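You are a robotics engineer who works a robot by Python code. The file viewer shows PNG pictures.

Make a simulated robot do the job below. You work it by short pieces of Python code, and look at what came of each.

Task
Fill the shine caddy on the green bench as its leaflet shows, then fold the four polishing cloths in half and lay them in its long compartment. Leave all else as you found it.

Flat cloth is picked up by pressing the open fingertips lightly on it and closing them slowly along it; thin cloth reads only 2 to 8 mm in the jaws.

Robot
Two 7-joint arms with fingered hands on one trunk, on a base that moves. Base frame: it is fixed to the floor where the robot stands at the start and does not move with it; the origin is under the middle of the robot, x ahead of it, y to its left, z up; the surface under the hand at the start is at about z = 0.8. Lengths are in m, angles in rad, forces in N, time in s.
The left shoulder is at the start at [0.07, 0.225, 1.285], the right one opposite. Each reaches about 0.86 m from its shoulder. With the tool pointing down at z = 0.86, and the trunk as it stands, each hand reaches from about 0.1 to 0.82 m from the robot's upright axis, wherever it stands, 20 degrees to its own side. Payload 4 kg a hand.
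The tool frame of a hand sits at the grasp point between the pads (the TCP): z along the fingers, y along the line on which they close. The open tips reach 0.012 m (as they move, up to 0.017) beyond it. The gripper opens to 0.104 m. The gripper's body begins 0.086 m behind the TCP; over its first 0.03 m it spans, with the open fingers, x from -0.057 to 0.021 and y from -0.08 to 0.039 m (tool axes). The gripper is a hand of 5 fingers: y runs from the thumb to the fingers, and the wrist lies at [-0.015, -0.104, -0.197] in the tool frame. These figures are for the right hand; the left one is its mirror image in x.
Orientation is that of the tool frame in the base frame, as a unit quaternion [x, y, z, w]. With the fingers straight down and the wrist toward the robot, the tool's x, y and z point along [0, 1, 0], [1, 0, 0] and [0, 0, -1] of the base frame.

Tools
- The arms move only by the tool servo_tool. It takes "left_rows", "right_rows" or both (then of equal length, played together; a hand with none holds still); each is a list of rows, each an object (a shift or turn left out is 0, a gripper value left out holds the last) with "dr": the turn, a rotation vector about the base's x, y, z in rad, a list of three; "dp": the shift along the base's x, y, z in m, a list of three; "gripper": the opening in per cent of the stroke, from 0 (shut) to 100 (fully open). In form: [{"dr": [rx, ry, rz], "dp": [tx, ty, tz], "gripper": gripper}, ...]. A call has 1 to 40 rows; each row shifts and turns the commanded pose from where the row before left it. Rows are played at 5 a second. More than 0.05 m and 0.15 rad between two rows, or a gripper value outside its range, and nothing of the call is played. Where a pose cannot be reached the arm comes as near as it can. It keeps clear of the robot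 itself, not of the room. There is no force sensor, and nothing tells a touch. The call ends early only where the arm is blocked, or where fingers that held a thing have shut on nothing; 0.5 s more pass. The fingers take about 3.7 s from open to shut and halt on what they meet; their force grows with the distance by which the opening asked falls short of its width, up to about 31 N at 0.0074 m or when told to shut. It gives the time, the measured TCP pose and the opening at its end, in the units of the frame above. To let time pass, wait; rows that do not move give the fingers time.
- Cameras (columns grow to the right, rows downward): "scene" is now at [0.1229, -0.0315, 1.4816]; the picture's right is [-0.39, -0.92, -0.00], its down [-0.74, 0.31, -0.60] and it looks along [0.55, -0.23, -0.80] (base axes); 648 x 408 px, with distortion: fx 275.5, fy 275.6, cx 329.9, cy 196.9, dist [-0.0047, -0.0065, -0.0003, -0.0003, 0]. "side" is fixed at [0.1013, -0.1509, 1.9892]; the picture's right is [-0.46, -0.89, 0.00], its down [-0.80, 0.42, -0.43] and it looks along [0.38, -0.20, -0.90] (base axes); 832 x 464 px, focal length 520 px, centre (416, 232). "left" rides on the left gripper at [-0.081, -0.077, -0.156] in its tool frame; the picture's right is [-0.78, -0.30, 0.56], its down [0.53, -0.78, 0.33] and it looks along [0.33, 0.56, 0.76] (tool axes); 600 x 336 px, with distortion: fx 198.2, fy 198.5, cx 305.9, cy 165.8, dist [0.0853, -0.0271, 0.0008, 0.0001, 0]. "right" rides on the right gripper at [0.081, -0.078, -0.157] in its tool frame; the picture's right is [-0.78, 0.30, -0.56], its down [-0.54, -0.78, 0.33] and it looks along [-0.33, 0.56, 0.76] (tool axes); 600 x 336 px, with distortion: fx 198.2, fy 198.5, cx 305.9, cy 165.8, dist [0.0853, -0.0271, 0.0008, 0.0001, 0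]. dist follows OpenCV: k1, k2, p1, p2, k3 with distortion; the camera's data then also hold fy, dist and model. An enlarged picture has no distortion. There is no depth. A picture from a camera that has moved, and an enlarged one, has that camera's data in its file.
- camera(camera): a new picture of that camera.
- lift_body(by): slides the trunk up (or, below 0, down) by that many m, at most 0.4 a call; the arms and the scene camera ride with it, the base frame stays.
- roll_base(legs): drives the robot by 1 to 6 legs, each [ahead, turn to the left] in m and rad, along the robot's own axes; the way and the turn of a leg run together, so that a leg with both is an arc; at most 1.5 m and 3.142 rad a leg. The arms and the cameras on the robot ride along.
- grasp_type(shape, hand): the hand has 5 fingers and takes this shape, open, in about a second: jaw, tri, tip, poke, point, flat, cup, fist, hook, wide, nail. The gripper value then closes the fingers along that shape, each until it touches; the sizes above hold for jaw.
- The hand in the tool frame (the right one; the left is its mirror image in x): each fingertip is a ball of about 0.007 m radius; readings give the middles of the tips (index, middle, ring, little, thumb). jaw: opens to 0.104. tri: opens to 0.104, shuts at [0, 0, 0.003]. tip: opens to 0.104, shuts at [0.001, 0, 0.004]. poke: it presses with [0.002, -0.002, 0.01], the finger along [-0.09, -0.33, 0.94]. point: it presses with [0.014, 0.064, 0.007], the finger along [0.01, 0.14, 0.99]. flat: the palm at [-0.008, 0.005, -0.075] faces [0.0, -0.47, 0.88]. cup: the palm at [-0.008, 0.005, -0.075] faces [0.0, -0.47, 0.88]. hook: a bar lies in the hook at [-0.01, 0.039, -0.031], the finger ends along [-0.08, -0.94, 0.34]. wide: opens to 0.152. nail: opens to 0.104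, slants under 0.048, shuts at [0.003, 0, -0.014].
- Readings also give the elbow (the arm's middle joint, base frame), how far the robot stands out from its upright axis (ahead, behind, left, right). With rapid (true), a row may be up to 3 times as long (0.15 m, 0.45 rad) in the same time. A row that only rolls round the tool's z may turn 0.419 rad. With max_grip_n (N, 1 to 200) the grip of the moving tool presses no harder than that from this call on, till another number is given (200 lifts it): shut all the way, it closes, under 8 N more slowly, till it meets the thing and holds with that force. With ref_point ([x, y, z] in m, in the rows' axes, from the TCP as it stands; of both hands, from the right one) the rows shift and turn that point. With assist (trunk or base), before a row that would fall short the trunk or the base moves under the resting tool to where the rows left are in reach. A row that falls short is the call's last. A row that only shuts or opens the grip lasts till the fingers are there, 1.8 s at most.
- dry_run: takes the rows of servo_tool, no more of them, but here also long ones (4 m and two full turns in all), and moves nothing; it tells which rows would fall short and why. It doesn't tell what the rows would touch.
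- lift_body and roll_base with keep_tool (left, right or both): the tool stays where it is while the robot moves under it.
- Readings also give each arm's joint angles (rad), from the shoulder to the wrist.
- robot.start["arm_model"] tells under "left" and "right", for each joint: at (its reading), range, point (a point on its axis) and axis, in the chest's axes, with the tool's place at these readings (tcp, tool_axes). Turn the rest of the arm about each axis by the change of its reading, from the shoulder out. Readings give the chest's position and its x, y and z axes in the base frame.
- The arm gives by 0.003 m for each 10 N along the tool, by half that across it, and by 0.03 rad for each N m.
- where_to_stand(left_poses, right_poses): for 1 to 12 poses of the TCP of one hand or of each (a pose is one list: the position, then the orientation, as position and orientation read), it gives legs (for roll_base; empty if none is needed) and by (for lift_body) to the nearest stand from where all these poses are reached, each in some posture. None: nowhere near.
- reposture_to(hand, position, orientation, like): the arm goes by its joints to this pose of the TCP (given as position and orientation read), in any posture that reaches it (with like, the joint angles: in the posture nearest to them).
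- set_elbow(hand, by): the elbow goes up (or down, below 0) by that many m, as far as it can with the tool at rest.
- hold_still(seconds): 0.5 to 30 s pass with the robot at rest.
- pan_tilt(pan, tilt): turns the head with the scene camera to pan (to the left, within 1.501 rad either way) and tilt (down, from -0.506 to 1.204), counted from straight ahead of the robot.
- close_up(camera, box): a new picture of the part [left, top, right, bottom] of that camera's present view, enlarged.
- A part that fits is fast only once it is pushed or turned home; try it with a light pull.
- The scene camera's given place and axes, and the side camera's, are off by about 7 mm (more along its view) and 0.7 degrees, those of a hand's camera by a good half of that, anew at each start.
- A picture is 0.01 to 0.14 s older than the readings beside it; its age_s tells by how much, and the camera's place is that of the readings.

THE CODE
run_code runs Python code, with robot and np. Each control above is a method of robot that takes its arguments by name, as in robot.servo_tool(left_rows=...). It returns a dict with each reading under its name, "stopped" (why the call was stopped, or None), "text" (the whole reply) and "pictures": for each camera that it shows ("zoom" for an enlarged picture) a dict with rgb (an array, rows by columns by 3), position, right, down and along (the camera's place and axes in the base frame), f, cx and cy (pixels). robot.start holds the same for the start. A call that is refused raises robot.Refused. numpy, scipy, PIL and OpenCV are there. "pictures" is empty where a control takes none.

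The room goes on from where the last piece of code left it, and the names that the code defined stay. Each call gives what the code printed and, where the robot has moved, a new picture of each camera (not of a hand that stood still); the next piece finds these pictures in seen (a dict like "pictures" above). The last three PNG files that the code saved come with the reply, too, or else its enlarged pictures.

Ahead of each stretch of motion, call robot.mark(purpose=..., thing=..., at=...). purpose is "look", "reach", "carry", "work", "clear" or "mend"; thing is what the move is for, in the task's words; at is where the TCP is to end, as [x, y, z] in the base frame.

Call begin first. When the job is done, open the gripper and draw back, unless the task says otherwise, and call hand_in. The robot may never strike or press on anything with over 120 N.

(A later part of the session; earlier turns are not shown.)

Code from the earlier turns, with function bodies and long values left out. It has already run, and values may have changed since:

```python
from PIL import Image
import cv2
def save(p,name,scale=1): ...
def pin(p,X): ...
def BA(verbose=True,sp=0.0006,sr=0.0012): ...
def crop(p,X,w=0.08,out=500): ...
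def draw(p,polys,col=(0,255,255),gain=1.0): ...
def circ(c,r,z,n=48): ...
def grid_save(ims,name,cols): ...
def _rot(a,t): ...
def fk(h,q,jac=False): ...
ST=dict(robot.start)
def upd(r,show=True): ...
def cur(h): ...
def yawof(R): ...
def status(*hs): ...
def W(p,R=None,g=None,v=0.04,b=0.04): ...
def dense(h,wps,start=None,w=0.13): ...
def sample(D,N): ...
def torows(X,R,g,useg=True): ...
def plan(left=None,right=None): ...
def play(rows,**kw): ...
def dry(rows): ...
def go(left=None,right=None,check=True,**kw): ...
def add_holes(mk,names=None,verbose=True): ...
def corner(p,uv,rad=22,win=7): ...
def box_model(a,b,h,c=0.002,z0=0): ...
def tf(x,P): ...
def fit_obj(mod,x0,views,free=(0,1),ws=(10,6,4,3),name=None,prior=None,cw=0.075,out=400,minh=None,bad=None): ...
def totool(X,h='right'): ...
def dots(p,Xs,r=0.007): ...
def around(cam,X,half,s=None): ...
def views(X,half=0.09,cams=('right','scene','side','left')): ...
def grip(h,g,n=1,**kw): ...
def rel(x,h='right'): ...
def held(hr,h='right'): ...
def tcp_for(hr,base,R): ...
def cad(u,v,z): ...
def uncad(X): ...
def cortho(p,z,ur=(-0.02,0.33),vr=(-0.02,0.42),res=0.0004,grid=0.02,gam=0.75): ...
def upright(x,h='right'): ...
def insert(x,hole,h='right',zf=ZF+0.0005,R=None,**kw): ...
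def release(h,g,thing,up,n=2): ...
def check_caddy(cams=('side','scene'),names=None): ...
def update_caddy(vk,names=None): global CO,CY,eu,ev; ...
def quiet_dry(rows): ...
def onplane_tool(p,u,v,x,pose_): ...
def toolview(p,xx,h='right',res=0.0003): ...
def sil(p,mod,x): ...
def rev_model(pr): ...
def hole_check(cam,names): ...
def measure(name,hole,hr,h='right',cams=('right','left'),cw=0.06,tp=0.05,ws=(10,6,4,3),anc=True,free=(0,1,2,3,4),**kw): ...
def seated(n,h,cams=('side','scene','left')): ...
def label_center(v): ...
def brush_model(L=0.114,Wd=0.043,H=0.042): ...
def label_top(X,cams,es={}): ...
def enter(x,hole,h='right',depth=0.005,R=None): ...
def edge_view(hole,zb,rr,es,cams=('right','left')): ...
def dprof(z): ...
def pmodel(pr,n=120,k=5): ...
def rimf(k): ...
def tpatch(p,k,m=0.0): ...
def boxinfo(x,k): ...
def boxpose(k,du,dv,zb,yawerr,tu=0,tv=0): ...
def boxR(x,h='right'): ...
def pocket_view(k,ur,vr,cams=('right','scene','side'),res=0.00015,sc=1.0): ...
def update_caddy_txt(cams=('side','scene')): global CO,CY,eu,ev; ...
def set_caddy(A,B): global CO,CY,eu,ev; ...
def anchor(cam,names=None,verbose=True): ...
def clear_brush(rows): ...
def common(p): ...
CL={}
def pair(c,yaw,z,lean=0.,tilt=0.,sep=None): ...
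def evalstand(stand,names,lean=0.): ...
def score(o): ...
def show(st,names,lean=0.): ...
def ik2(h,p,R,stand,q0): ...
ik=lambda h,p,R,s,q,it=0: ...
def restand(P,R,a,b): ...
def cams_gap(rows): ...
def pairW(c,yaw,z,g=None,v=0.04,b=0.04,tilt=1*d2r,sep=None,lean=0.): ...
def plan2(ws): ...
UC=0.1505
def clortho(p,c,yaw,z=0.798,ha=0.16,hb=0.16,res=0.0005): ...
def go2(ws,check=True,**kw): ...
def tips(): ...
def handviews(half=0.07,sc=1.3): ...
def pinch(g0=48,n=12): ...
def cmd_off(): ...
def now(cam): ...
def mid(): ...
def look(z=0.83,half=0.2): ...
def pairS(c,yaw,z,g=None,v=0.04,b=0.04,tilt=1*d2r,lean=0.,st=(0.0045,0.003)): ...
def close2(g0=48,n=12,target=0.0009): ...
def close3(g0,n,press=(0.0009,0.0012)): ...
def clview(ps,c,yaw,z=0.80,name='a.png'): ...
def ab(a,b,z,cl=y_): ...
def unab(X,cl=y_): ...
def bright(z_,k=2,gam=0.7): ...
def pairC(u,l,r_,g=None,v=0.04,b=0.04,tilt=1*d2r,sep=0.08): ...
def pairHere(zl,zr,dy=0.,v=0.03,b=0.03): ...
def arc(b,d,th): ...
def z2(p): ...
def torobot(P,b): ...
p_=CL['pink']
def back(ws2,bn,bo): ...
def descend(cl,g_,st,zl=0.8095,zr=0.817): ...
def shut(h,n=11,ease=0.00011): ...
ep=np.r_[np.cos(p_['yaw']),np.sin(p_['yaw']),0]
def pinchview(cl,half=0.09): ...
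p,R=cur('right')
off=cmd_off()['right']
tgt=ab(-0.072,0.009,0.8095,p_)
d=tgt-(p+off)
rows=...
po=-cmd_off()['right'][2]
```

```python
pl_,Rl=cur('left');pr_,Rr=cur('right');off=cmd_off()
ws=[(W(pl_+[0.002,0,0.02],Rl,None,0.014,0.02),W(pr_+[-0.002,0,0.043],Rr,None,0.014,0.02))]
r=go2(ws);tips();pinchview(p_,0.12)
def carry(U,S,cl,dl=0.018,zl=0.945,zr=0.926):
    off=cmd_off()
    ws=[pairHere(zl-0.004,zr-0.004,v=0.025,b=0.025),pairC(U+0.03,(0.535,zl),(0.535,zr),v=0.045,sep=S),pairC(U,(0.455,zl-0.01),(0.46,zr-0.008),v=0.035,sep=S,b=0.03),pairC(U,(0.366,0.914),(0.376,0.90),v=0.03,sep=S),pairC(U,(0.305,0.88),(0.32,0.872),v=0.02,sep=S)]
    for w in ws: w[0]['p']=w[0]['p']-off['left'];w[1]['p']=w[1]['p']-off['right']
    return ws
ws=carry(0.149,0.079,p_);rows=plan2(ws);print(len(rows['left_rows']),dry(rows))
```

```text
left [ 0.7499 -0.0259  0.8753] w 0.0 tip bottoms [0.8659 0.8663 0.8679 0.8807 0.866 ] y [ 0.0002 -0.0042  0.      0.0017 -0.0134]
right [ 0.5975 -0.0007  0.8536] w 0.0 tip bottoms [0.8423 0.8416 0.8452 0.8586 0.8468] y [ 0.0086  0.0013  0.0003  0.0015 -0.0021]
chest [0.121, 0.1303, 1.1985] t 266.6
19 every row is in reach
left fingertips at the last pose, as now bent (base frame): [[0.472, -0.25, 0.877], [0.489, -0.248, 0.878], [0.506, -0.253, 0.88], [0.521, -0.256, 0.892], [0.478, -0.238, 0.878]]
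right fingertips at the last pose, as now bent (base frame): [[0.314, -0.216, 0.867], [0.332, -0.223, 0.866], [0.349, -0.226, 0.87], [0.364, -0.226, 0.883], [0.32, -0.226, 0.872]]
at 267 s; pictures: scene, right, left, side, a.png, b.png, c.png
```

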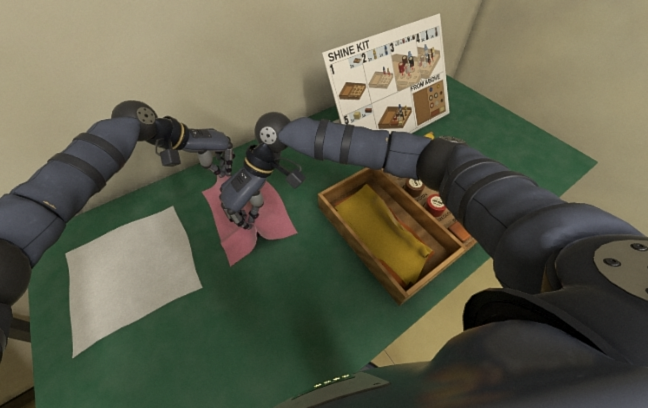

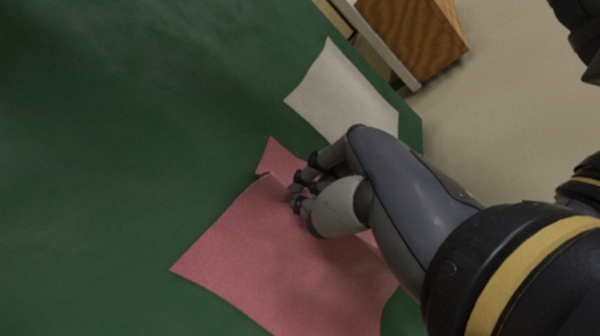

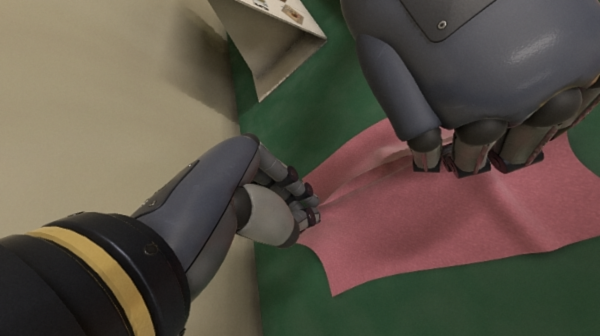

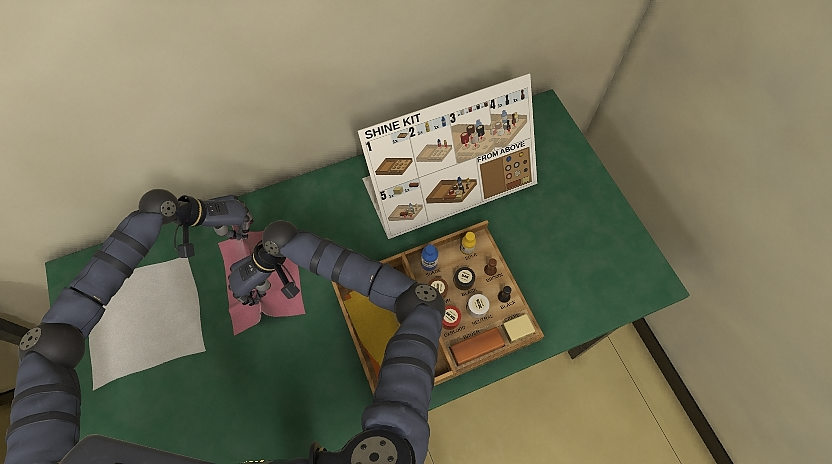

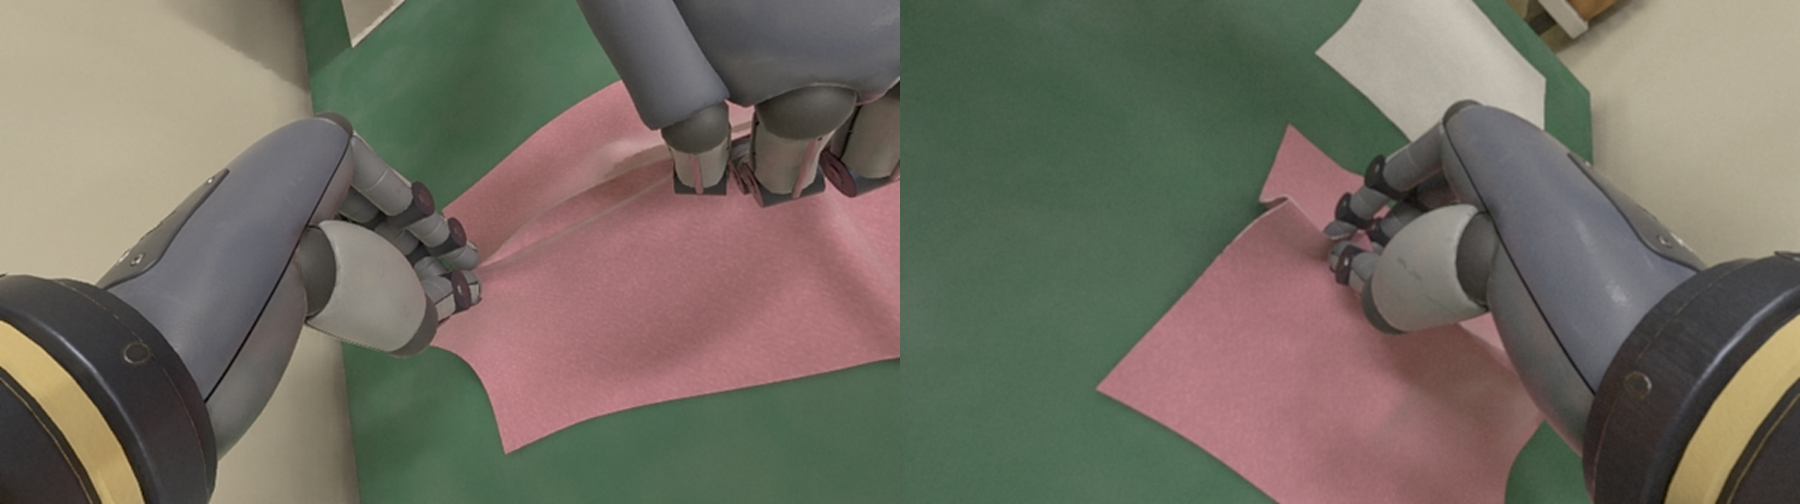

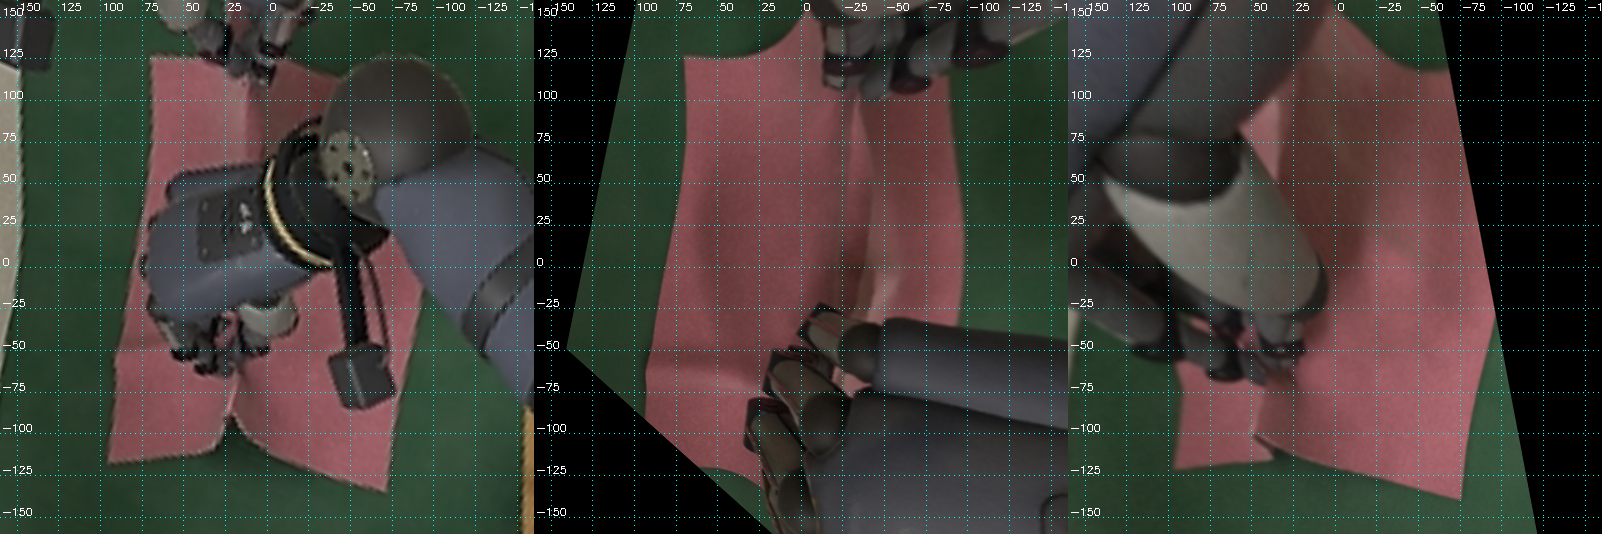

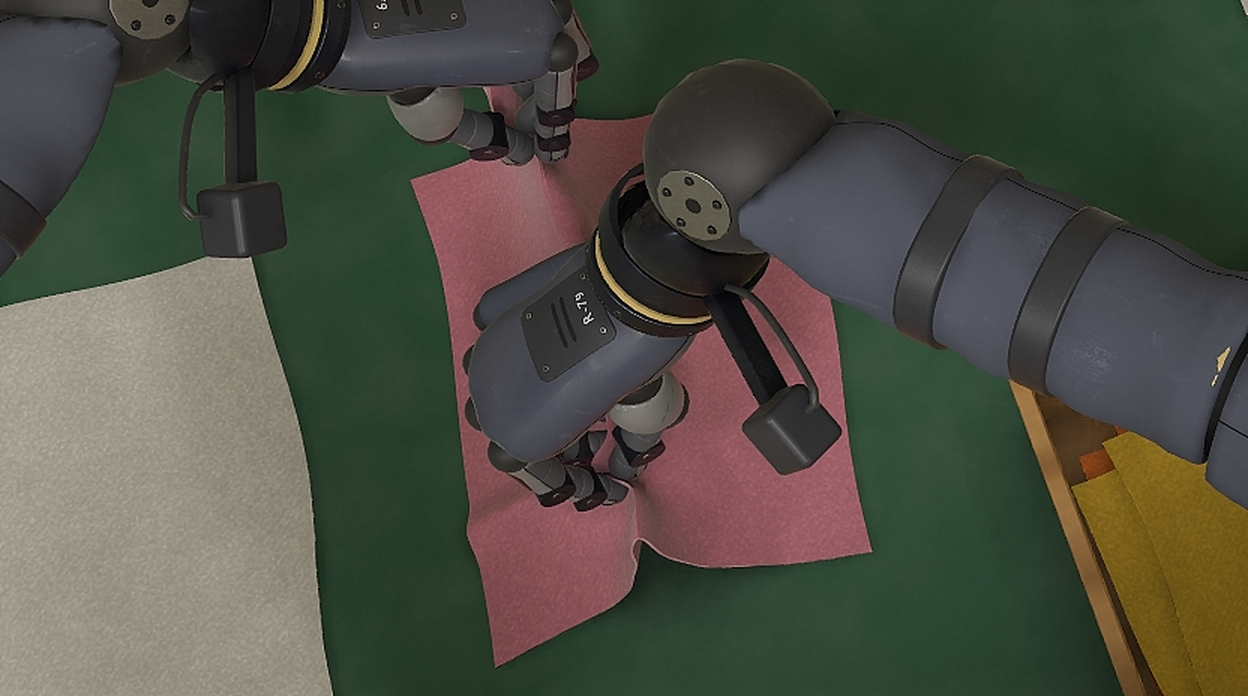

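```python
robot.mark(purpose='carry',thing='pink polishing cloth',at=list(np.round(cad(0.07,0.286,0.846),3)))
r=play(rows);tips();status()
def stackview(z=0.82):
    pl=now('left');pr=now('right');zd=around('side',cad(UC,0.31,0.83),0.2)
    ims=[cortho(p,z,ur=(-0.02,0.32),vr=(0.2,0.42),res=0.0004) for p in (zd,pl,pr)]
    Image.fromarray(np.hstack(ims)).save('a.png')
    handviews_b()
    z_=around('scene',cad(UC,0.31,0.83),0.19);save(z_,'c.png',1.5)
def handviews_b(half=0.14):
    ims=[]
    for h in ('left','right'):
        z_=around(h,cur(h)[0],half);ims.append(cv2.resize(z_['rgb'],(780,432),interpolation=cv2.INTER_CUBIC))
    grid_save(ims,'b.png',2)
stackview()
```

```text
left [ 0.4753 -0.2512  0.8807] w 0.0 tip bottoms [0.8713 0.8708 0.8733 0.886  0.8715] y [ 0.0002 -0.0035  0.      0.0017 -0.0134]
right [ 0.3205 -0.224   0.8722] w 0.0 tip bottoms [0.861  0.8602 0.8643 0.8771 0.8654] y [ 0.0086  0.0013  0.0007  0.0015 -0.0021]
chest [0.1208, 0.13, 1.1985] t 270.8
left [ 0.4753 -0.2512  0.8807] yaw -94.2 z [-0.0026 -0.0159 -0.9999] w 0.0 q [1.204, -0.18, -1.51, 1.234, 1.154, -0.906, 0.061] elb [0.518, 0.165, 1.085]
right [ 0.3205 -0.224   0.8722] yaw 86.0 z [-0.0013  0.0201 -0.9998] w 0.0 q [0.731, 1.532, -1.189, 2.176, 1.983, -1.007, -1.426] elb [0.055, -0.428, 1.18]
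t 270.8 base [0.1213, 0.1283, -0.292] chest [0.1208, 0.13, 1.1985]
at 271 s; pictures: scene, right, left, side, a.png, b.png, c.png
```

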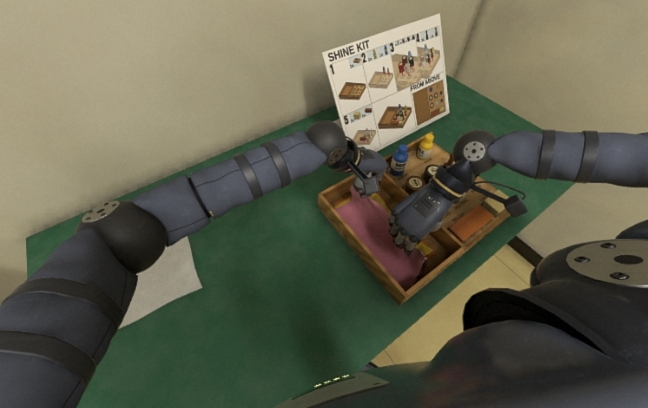

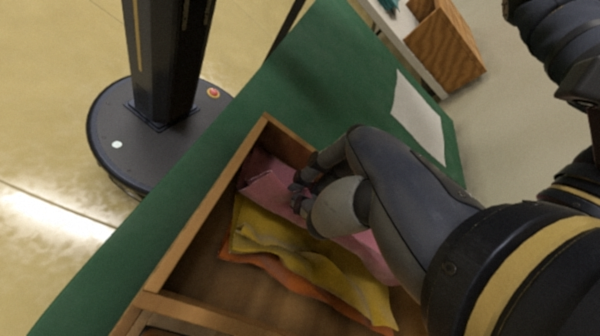

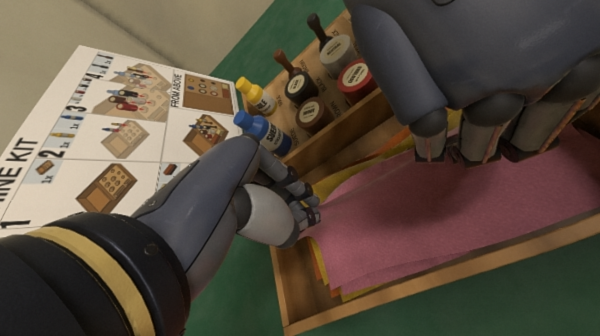

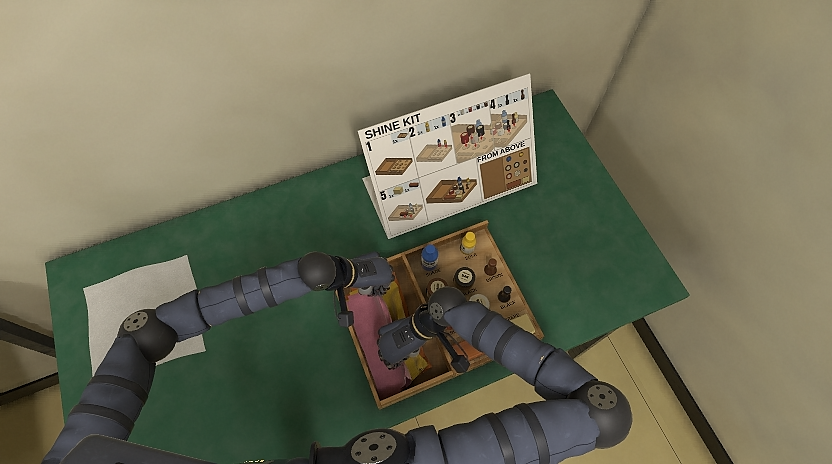

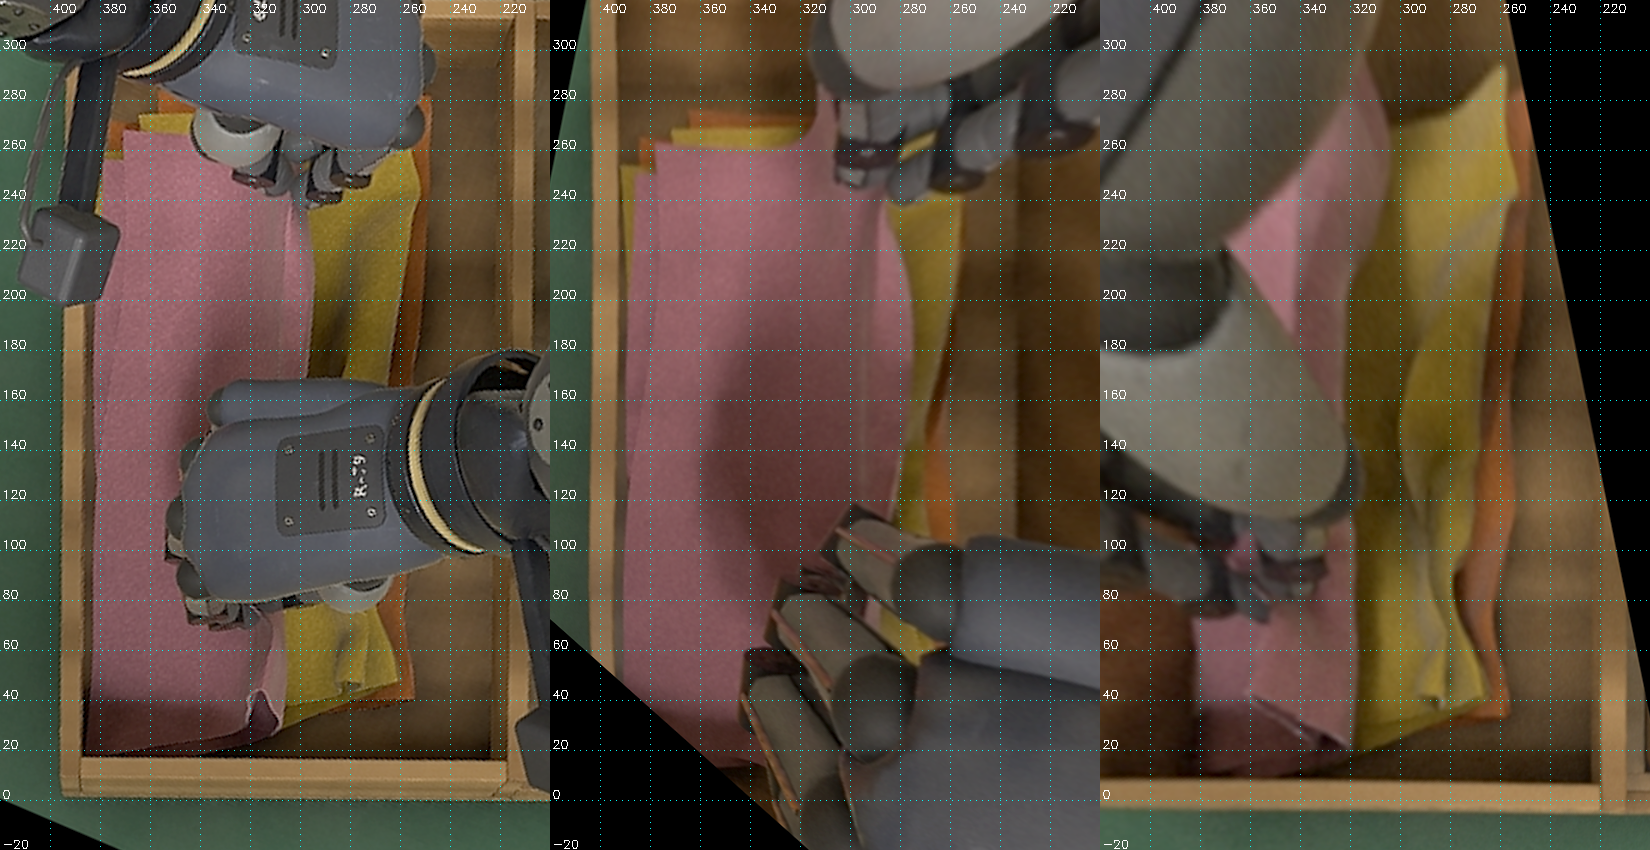

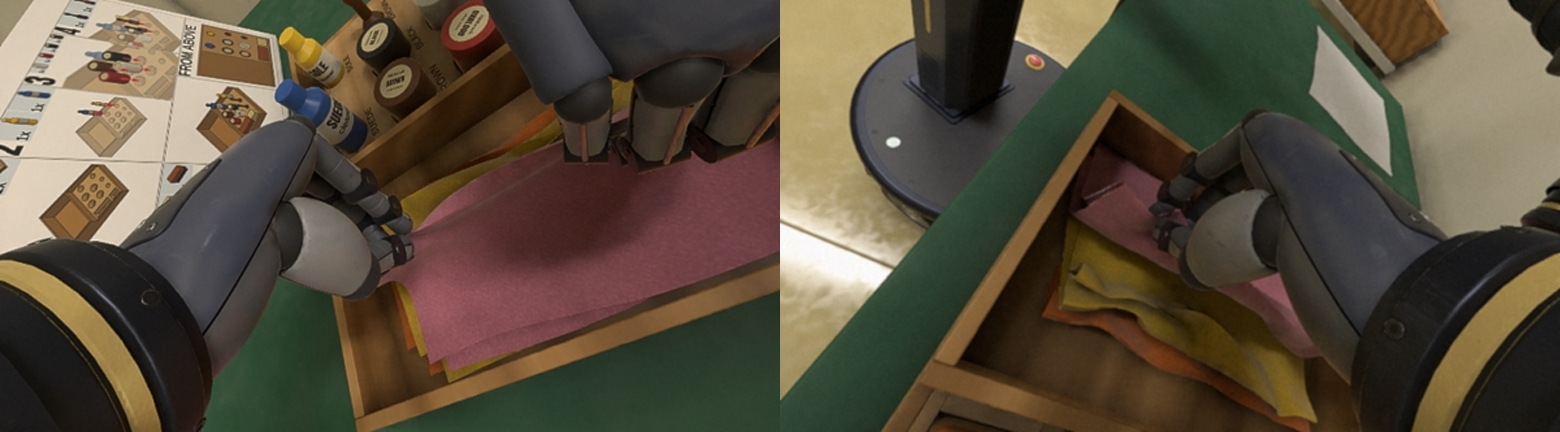

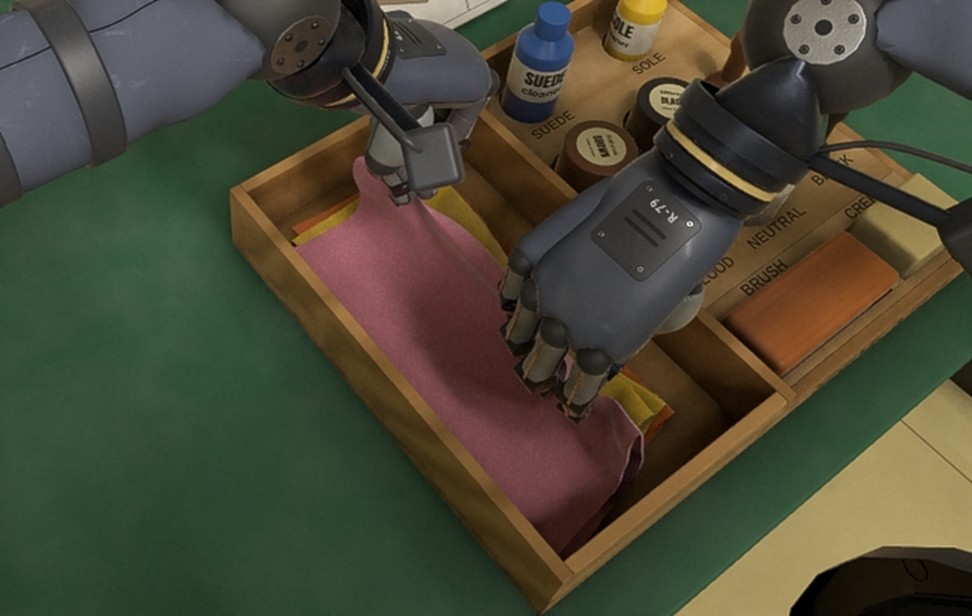

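```python
U3=0.157
ws=[pairC(U3-0.002,(0.288,0.858),(0.30,0.855),v=0.015,sep=0.079),pairC(U3,(0.273,0.842),(0.285,0.844),v=0.012,sep=0.079)]
r=go2(ws);tips();stackview()
```

```text
left [ 0.4824 -0.2845  0.8424] w 0.0 tip bottoms [0.833  0.8325 0.8349 0.8476 0.8332] y [ 0.0002 -0.0035  0.      0.0017 -0.0134]
right [ 0.327  -0.2592  0.8439] w 0.0 tip bottoms [0.8326 0.832  0.8363 0.8492 0.8371] y [ 0.0086  0.0013  0.0007  0.0015 -0.0021]
chest [0.1208, 0.1296, 1.1985] t 272.5
at 273 s; pictures: scene, right, left, side, a.png, b.png, c.png
```

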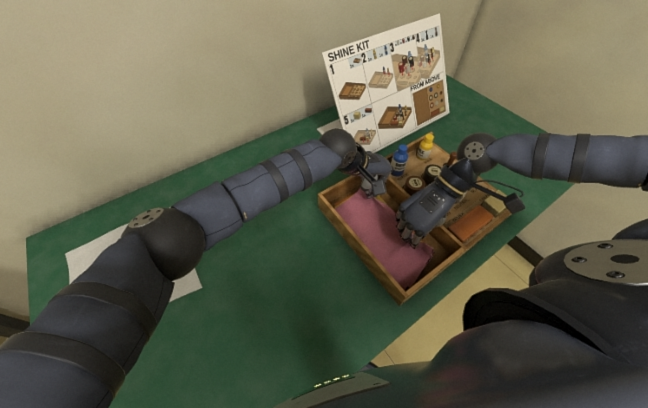

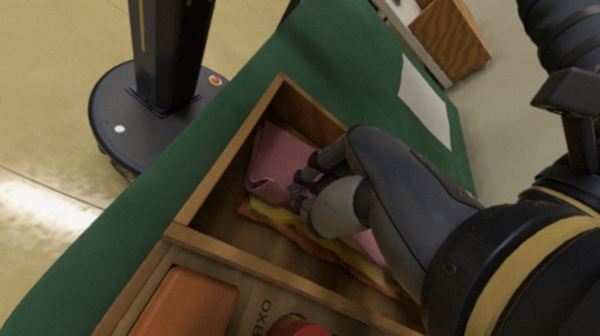

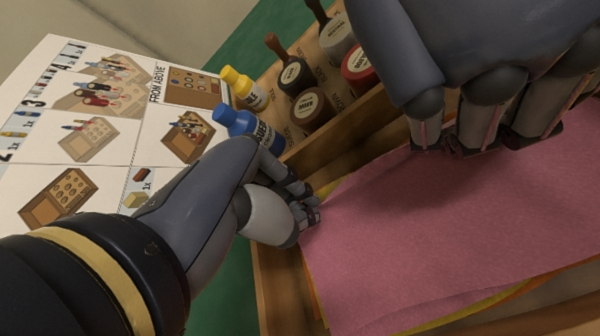

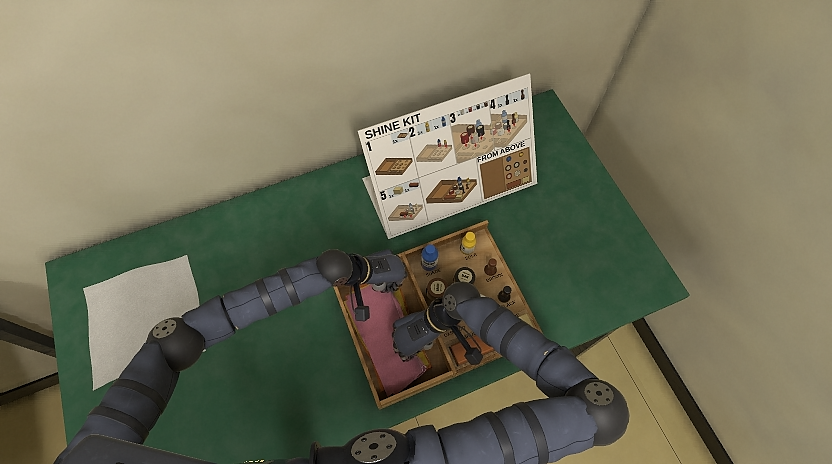

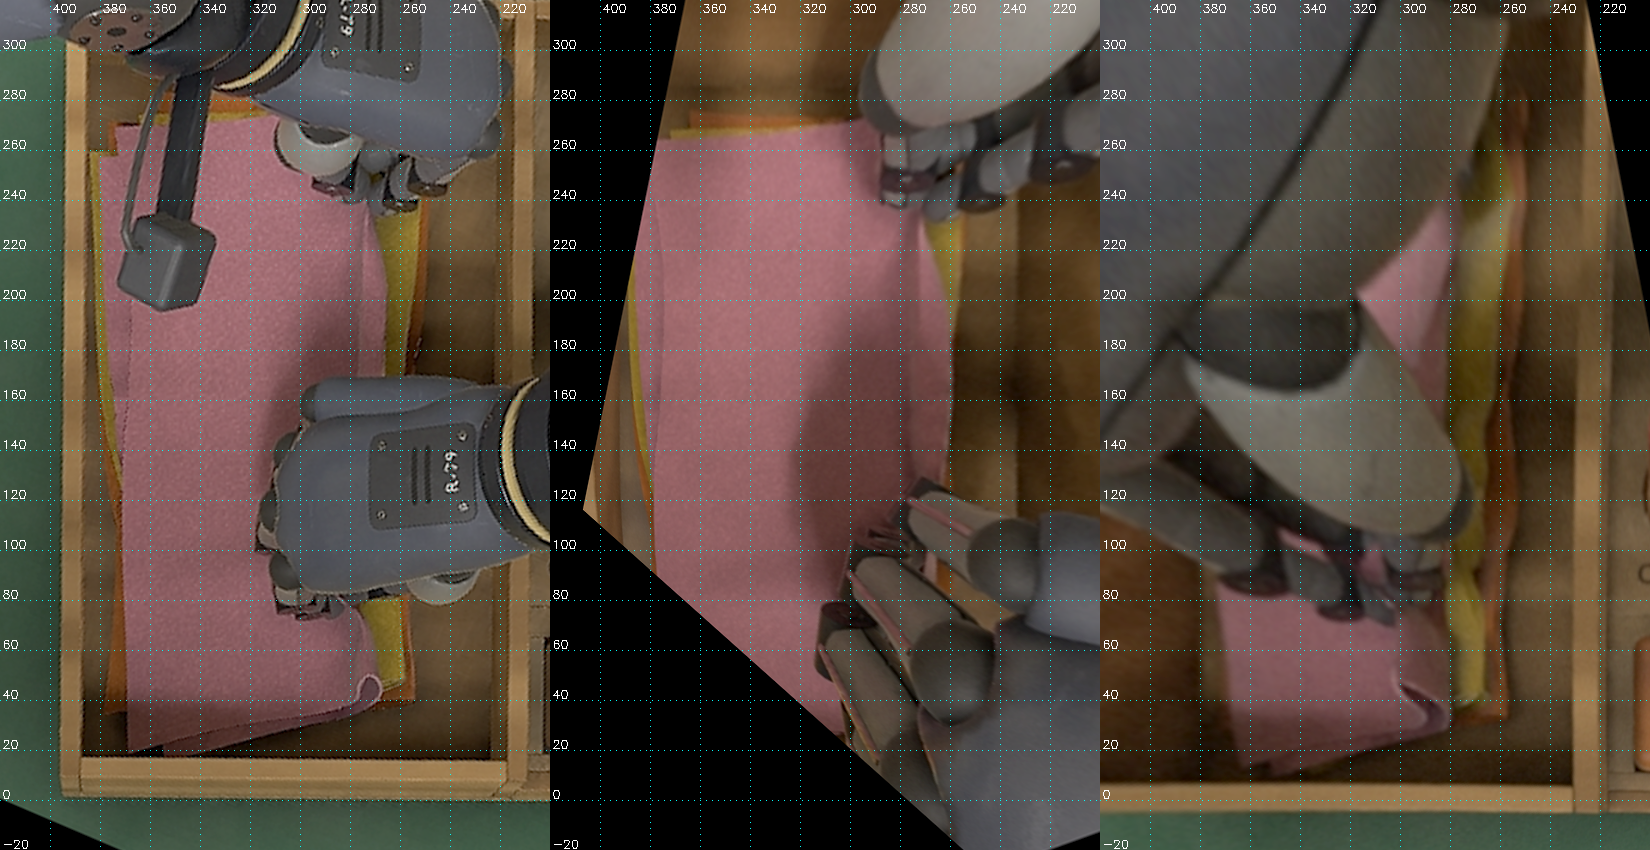

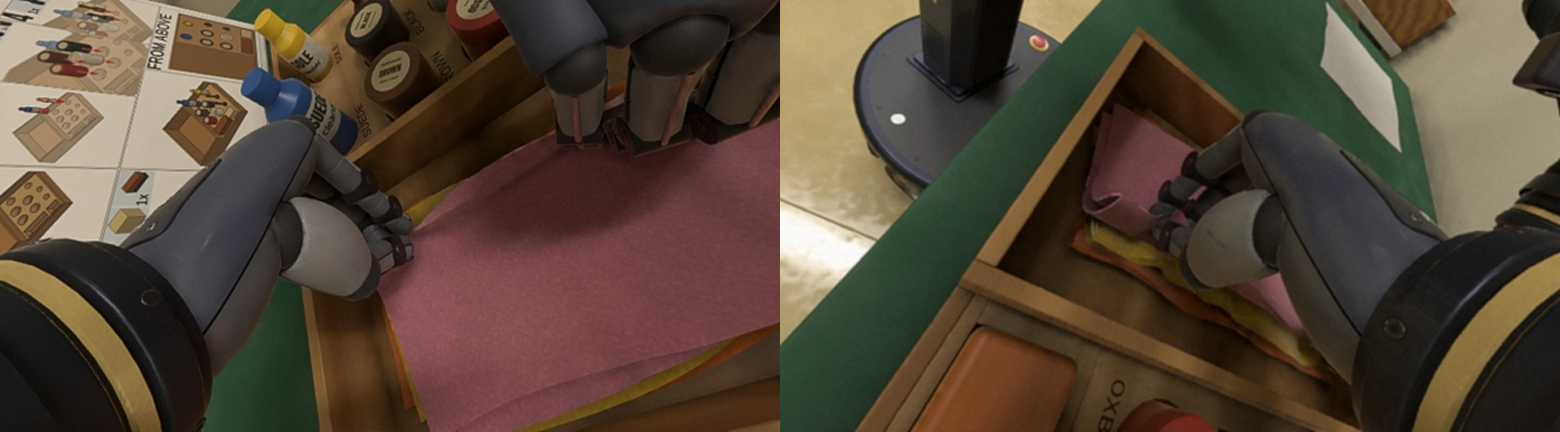

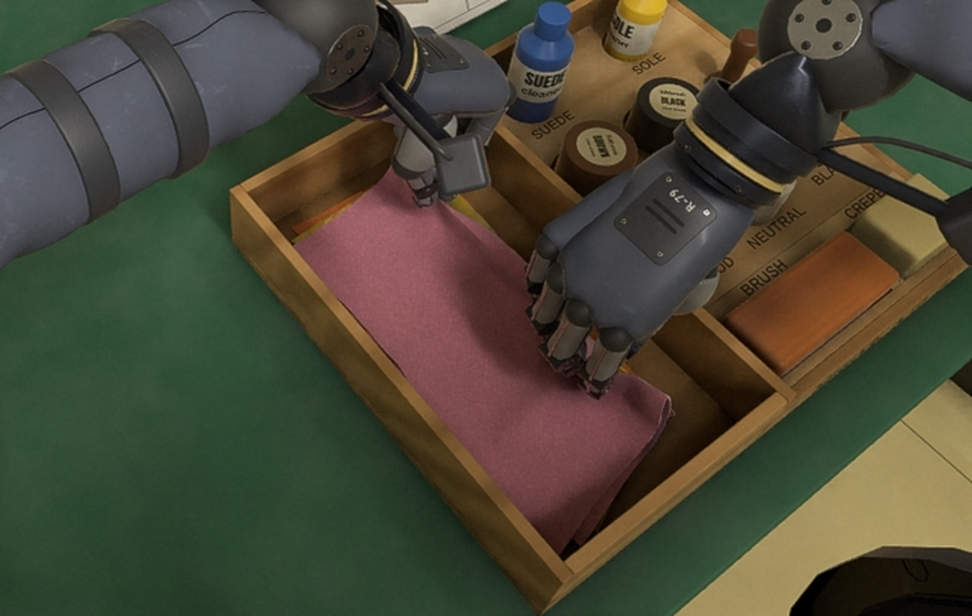

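```python
robot.mark(purpose='clear',thing='pink polishing cloth',at=list(np.round(cad(U3-0.079,0.29,0.90),3)))
r=play({'left_rows':[{'gripper':15}],'right_rows':[{'gripper':18}]})
ws=[pairC(U3,(0.271,0.858),(0.276,0.858),v=0.015,sep=0.079),pairC(U3,(0.285,0.902),(0.287,0.902),v=0.025,sep=0.079)]
r=go2(ws);tips();stackview()
```

```text
left [ 0.484  -0.272   0.9023] w 0.0168 tip bottoms [0.8906 0.8916 0.8948 0.9073 0.892 ] y [ 0.015   0.0152  0.0144  0.0176 -0.0159]
right [ 0.3269 -0.2578  0.9018] w 0.0199 tip bottoms [0.8911 0.8915 0.8951 0.9069 0.8915] y [ 0.0158  0.0169  0.0174  0.0191 -0.0167]
chest [0.1208, 0.1298, 1.198] t 275.6
at 276 s; pictures: scene, right, left, side, a.png, b.png, c.png
```

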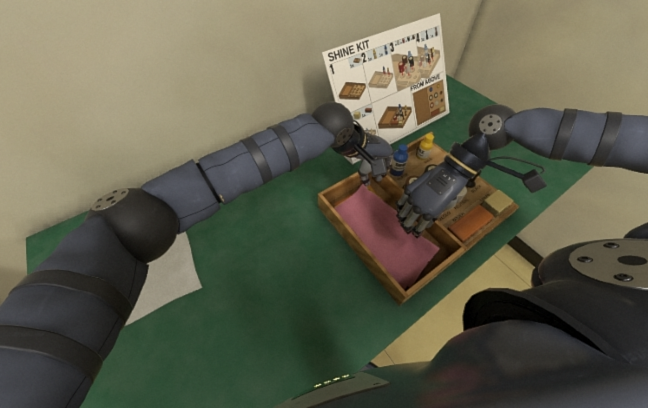

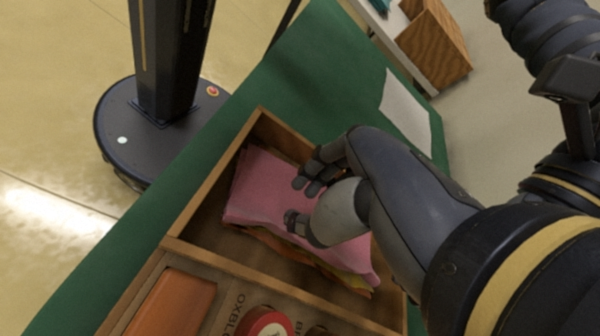

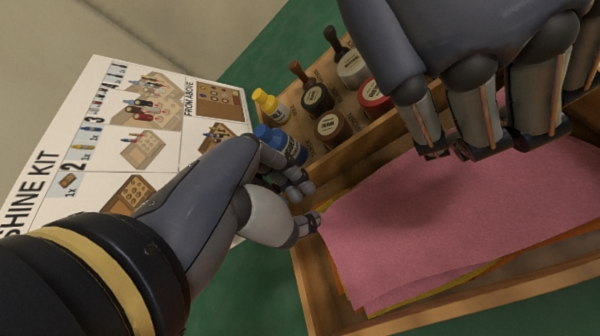

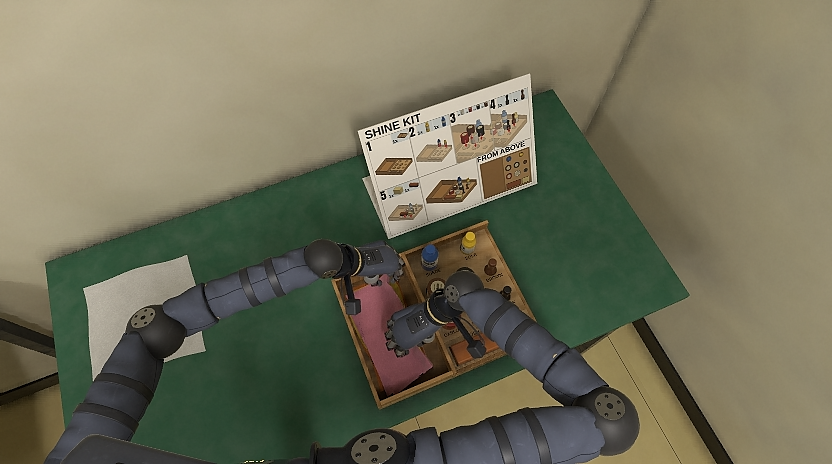

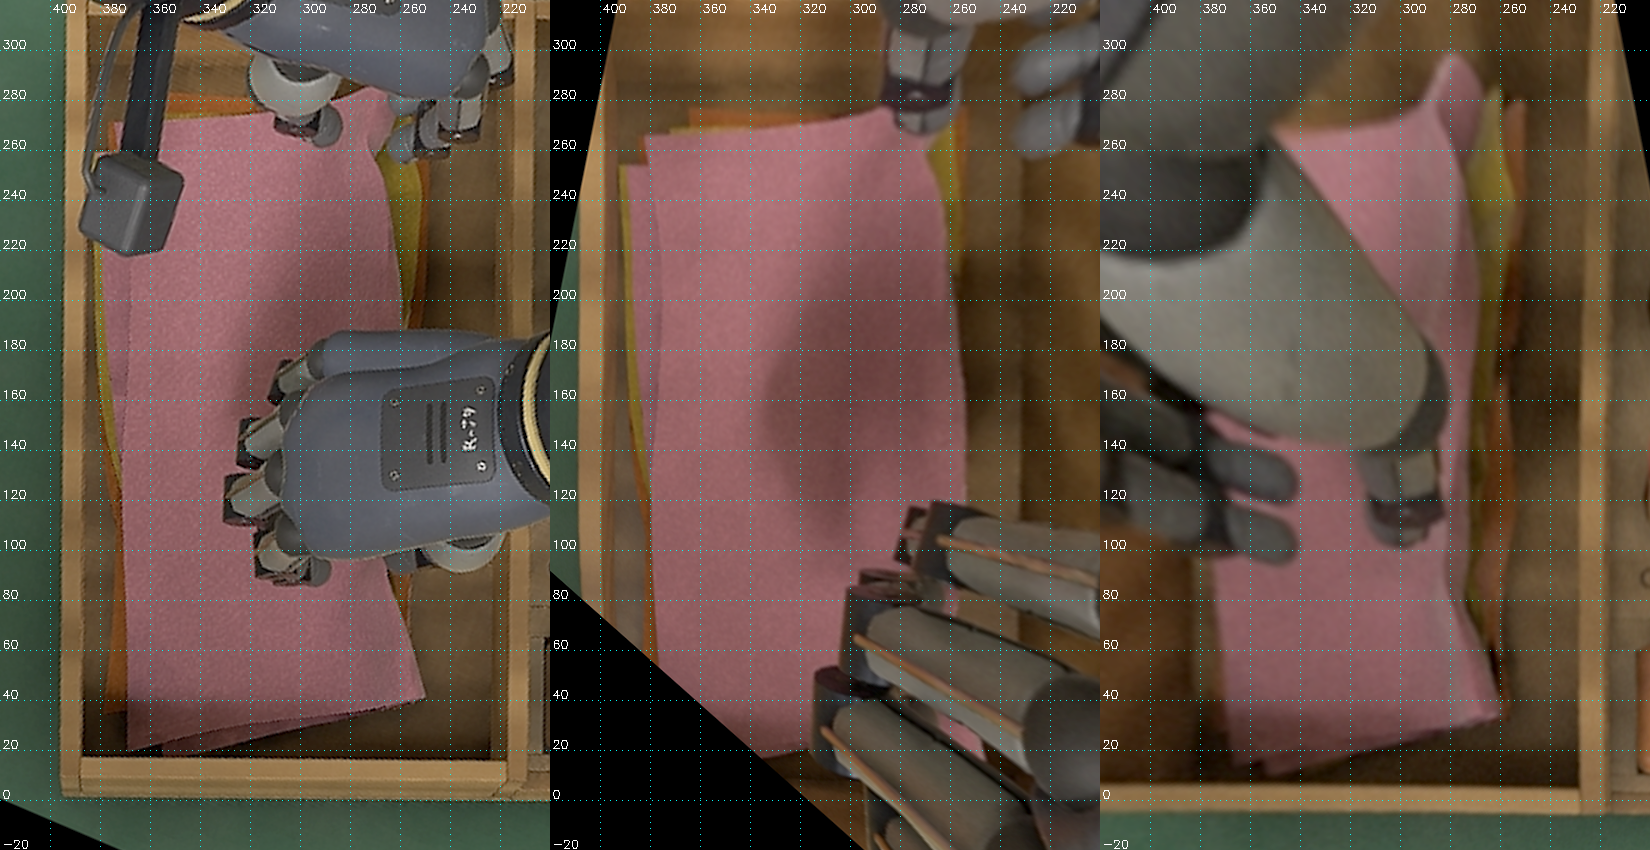

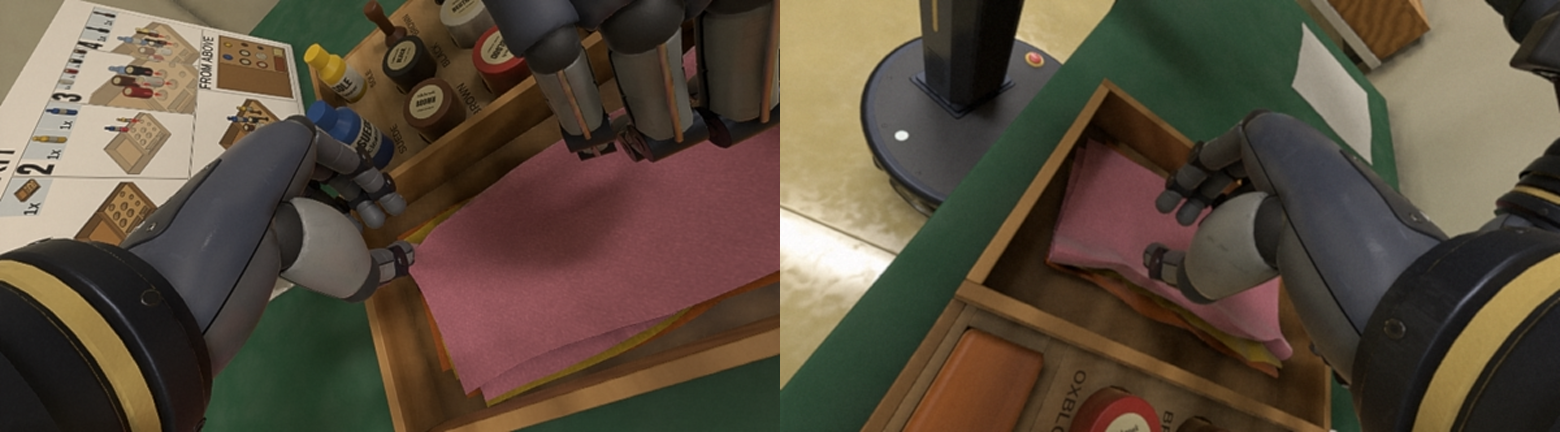

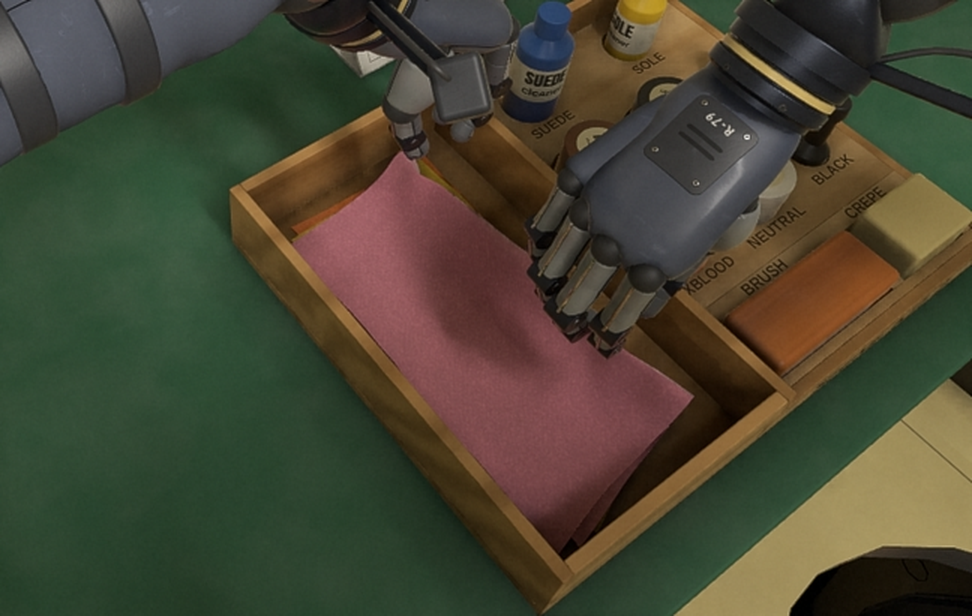

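```python
w_=CL['white'];gw=w_['g'];STW=(0.0062,0.0135)
off=cmd_off();print(off)
def fix(ws):
    for w in ws: w[0]['p']=w[0]['p']-off['left'];w[1]['p']=w[1]['p']-off['right']
    return ws
ws=fix([pairC(0.175,(0.40,0.905),(0.40,0.905),g=26,v=0.04),pairS(gw-np.array([0.05,0.08]),w_['yaw'],0.875,g=48,v=0.05,st=STW),pairS(gw,w_['yaw'],0.84,g=48,v=0.03,b=0.02,st=STW)])+descend(w_,gw,STW)[1:]
rows=plan2(ws);t=dry(rows);print(len(rows['left_rows']),t)
if t.startswith('every row'):
    robot.mark(purpose='reach',thing='white polishing cloth',at=list(np.round(ws[-1][0]['p'],3)))
    r=play(rows);tips();print(cmd_off());status();print(unab(cur('left')[0],w_),unab(cur('right')[0],w_))
    pinchview(w_)
```

```text
{'left': array([0.0004, 0.0003, 0.0005]), 'right': array([ 0.0007,  0.0001, -0.0002])}
23 right hand would fall short: row 19, 20, 21 (row 19: the arm would meet the robot's body; short by 0.004 m and 0.0 rad; the last pose is in reach with the trunk moved by -0.2 m; with assist the robot looks for a place from which the rows are in reach)
left fingertips at the last pose, as now bent (base frame): [[0.769, 0.234, 0.806], [0.785, 0.232, 0.806], [0.802, 0.23, 0.809], [0.817, 0.226, 0.822], [0.778, 0.264, 0.806]]
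right fingertips at the last pose, as now bent (base frame): [[0.616, 0.305, 0.814], [0.633, 0.304, 0.814], [0.648, 0.302, 0.818], [0.665, 0.302, 0.83], [0.618, 0.272, 0.814]]
at 276 s; pictures: scene, side
```

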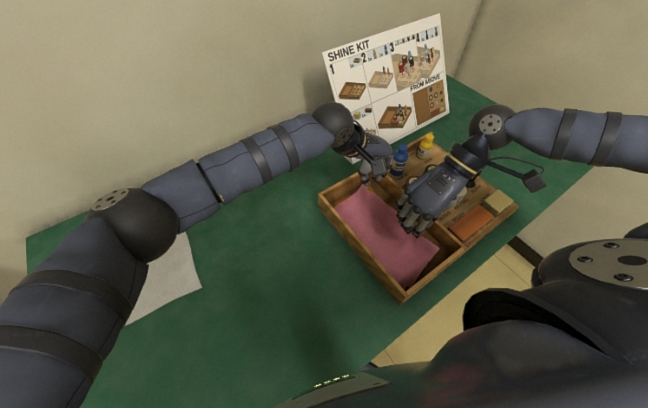

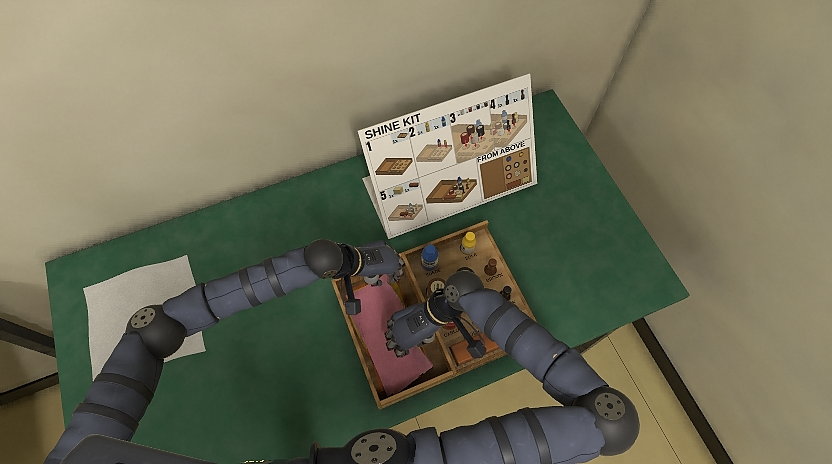

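```python
bN=np.array(ST['robot x, y, heading'])
def test(dz=0.,leg=(0,0),which='both'):
    bn=arc(bN,*leg);out=[]
    def T(w2):
        o_=back(w2,bn,bN)
        for w in o_: w['p']=w['p']-np.array([0,0,dz]);w['v']=0.05;w['b']=0.01
        return o_
    A=[pairC(0.175,(0.40,0.905),(0.40,0.905)),pairS(gw-np.array([0.05,0.08]),w_['yaw'],0.875,st=STW),pairS(gw,w_['yaw'],0.84,st=STW),pairS(gw,w_['yaw'],0.807,st=(0.006,0.018)),pairS(gw,w_['yaw'],0.945,st=STW)]
    B=[pairC(0.157,(0.285,0.90),(0.287,0.90)),pairC(0.157,(0.264,0.848),(0.275,0.848)),pairC(0.157,(0.366,0.914),(0.376,0.90)),pairC(0.157,(0.455,0.935),(0.46,0.918)),pairC(0.187,(0.535,0.945),(0.535,0.926))]
    for nm,Q in (('pinch',A),('lay',B)):
        rows=plan2([T(w) for w in Q]);t=dry(rows);out.append((nm,t.split('\n')[0][:150]))
    print(dz,leg,out)
test()
for dz in (-0.03,-0.06,-0.1): test(dz)
for th in (0.03,0.06,0.1): test(0,(0,th))
test(0,(0.02,0.03))
```

```text
0.0 (0, 0) [('pinch', "right hand would fall short: row 17 (row 17: the arm would meet the robot's body; short by 0.012 m and 0.0 rad; the last pose is in reach with the tru"), ('lay', 'every row is in reach')]
-0.03 (0, 0) [('pinch', 'every row is in reach'), ('lay', 'every row is in reach')]
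-0.06 (0, 0) [('pinch', 'every row is in reach'), ('lay', 'every row is in reach')]
-0.1 (0, 0) [('pinch', 'every row is in reach'), ('lay', 'every row is in reach')]
0 (0, 0.03) [('pinch', 'every row is in reach'), ('lay', "left hand would fall short: row 3 (row 3: the arm would meet the robot's body; short by 0.008 m and 0.0 rad; another posture of the arm reaches the la")]
0 (0, 0.06) [('pinch', 'every row is in reach'), ('lay', "left hand would fall short: row 3 (row 3: the arm would meet the robot's body; short by 0.015 m and 0.0 rad; another posture of the arm reaches the la")]
0 (0, 0.1) [('pinch', 'every row is in reach'), ('lay', "left hand would fall short: row 3, 4 (row 3: the arm would meet the robot's body; short by 0.014 m and 0.017 rad; another posture of the arm reaches t")]
0 (0.02, 0.03) [('pinch', 'every row is in reach'), ('lay', 'right hand would fall short: row 9 (row 9: joint 4 at its end (1 is at the shoulder); short by 0.04 m and 0.0 rad; another posture of the arm reaches ')]
at 276 s; pictures: scene, side
```

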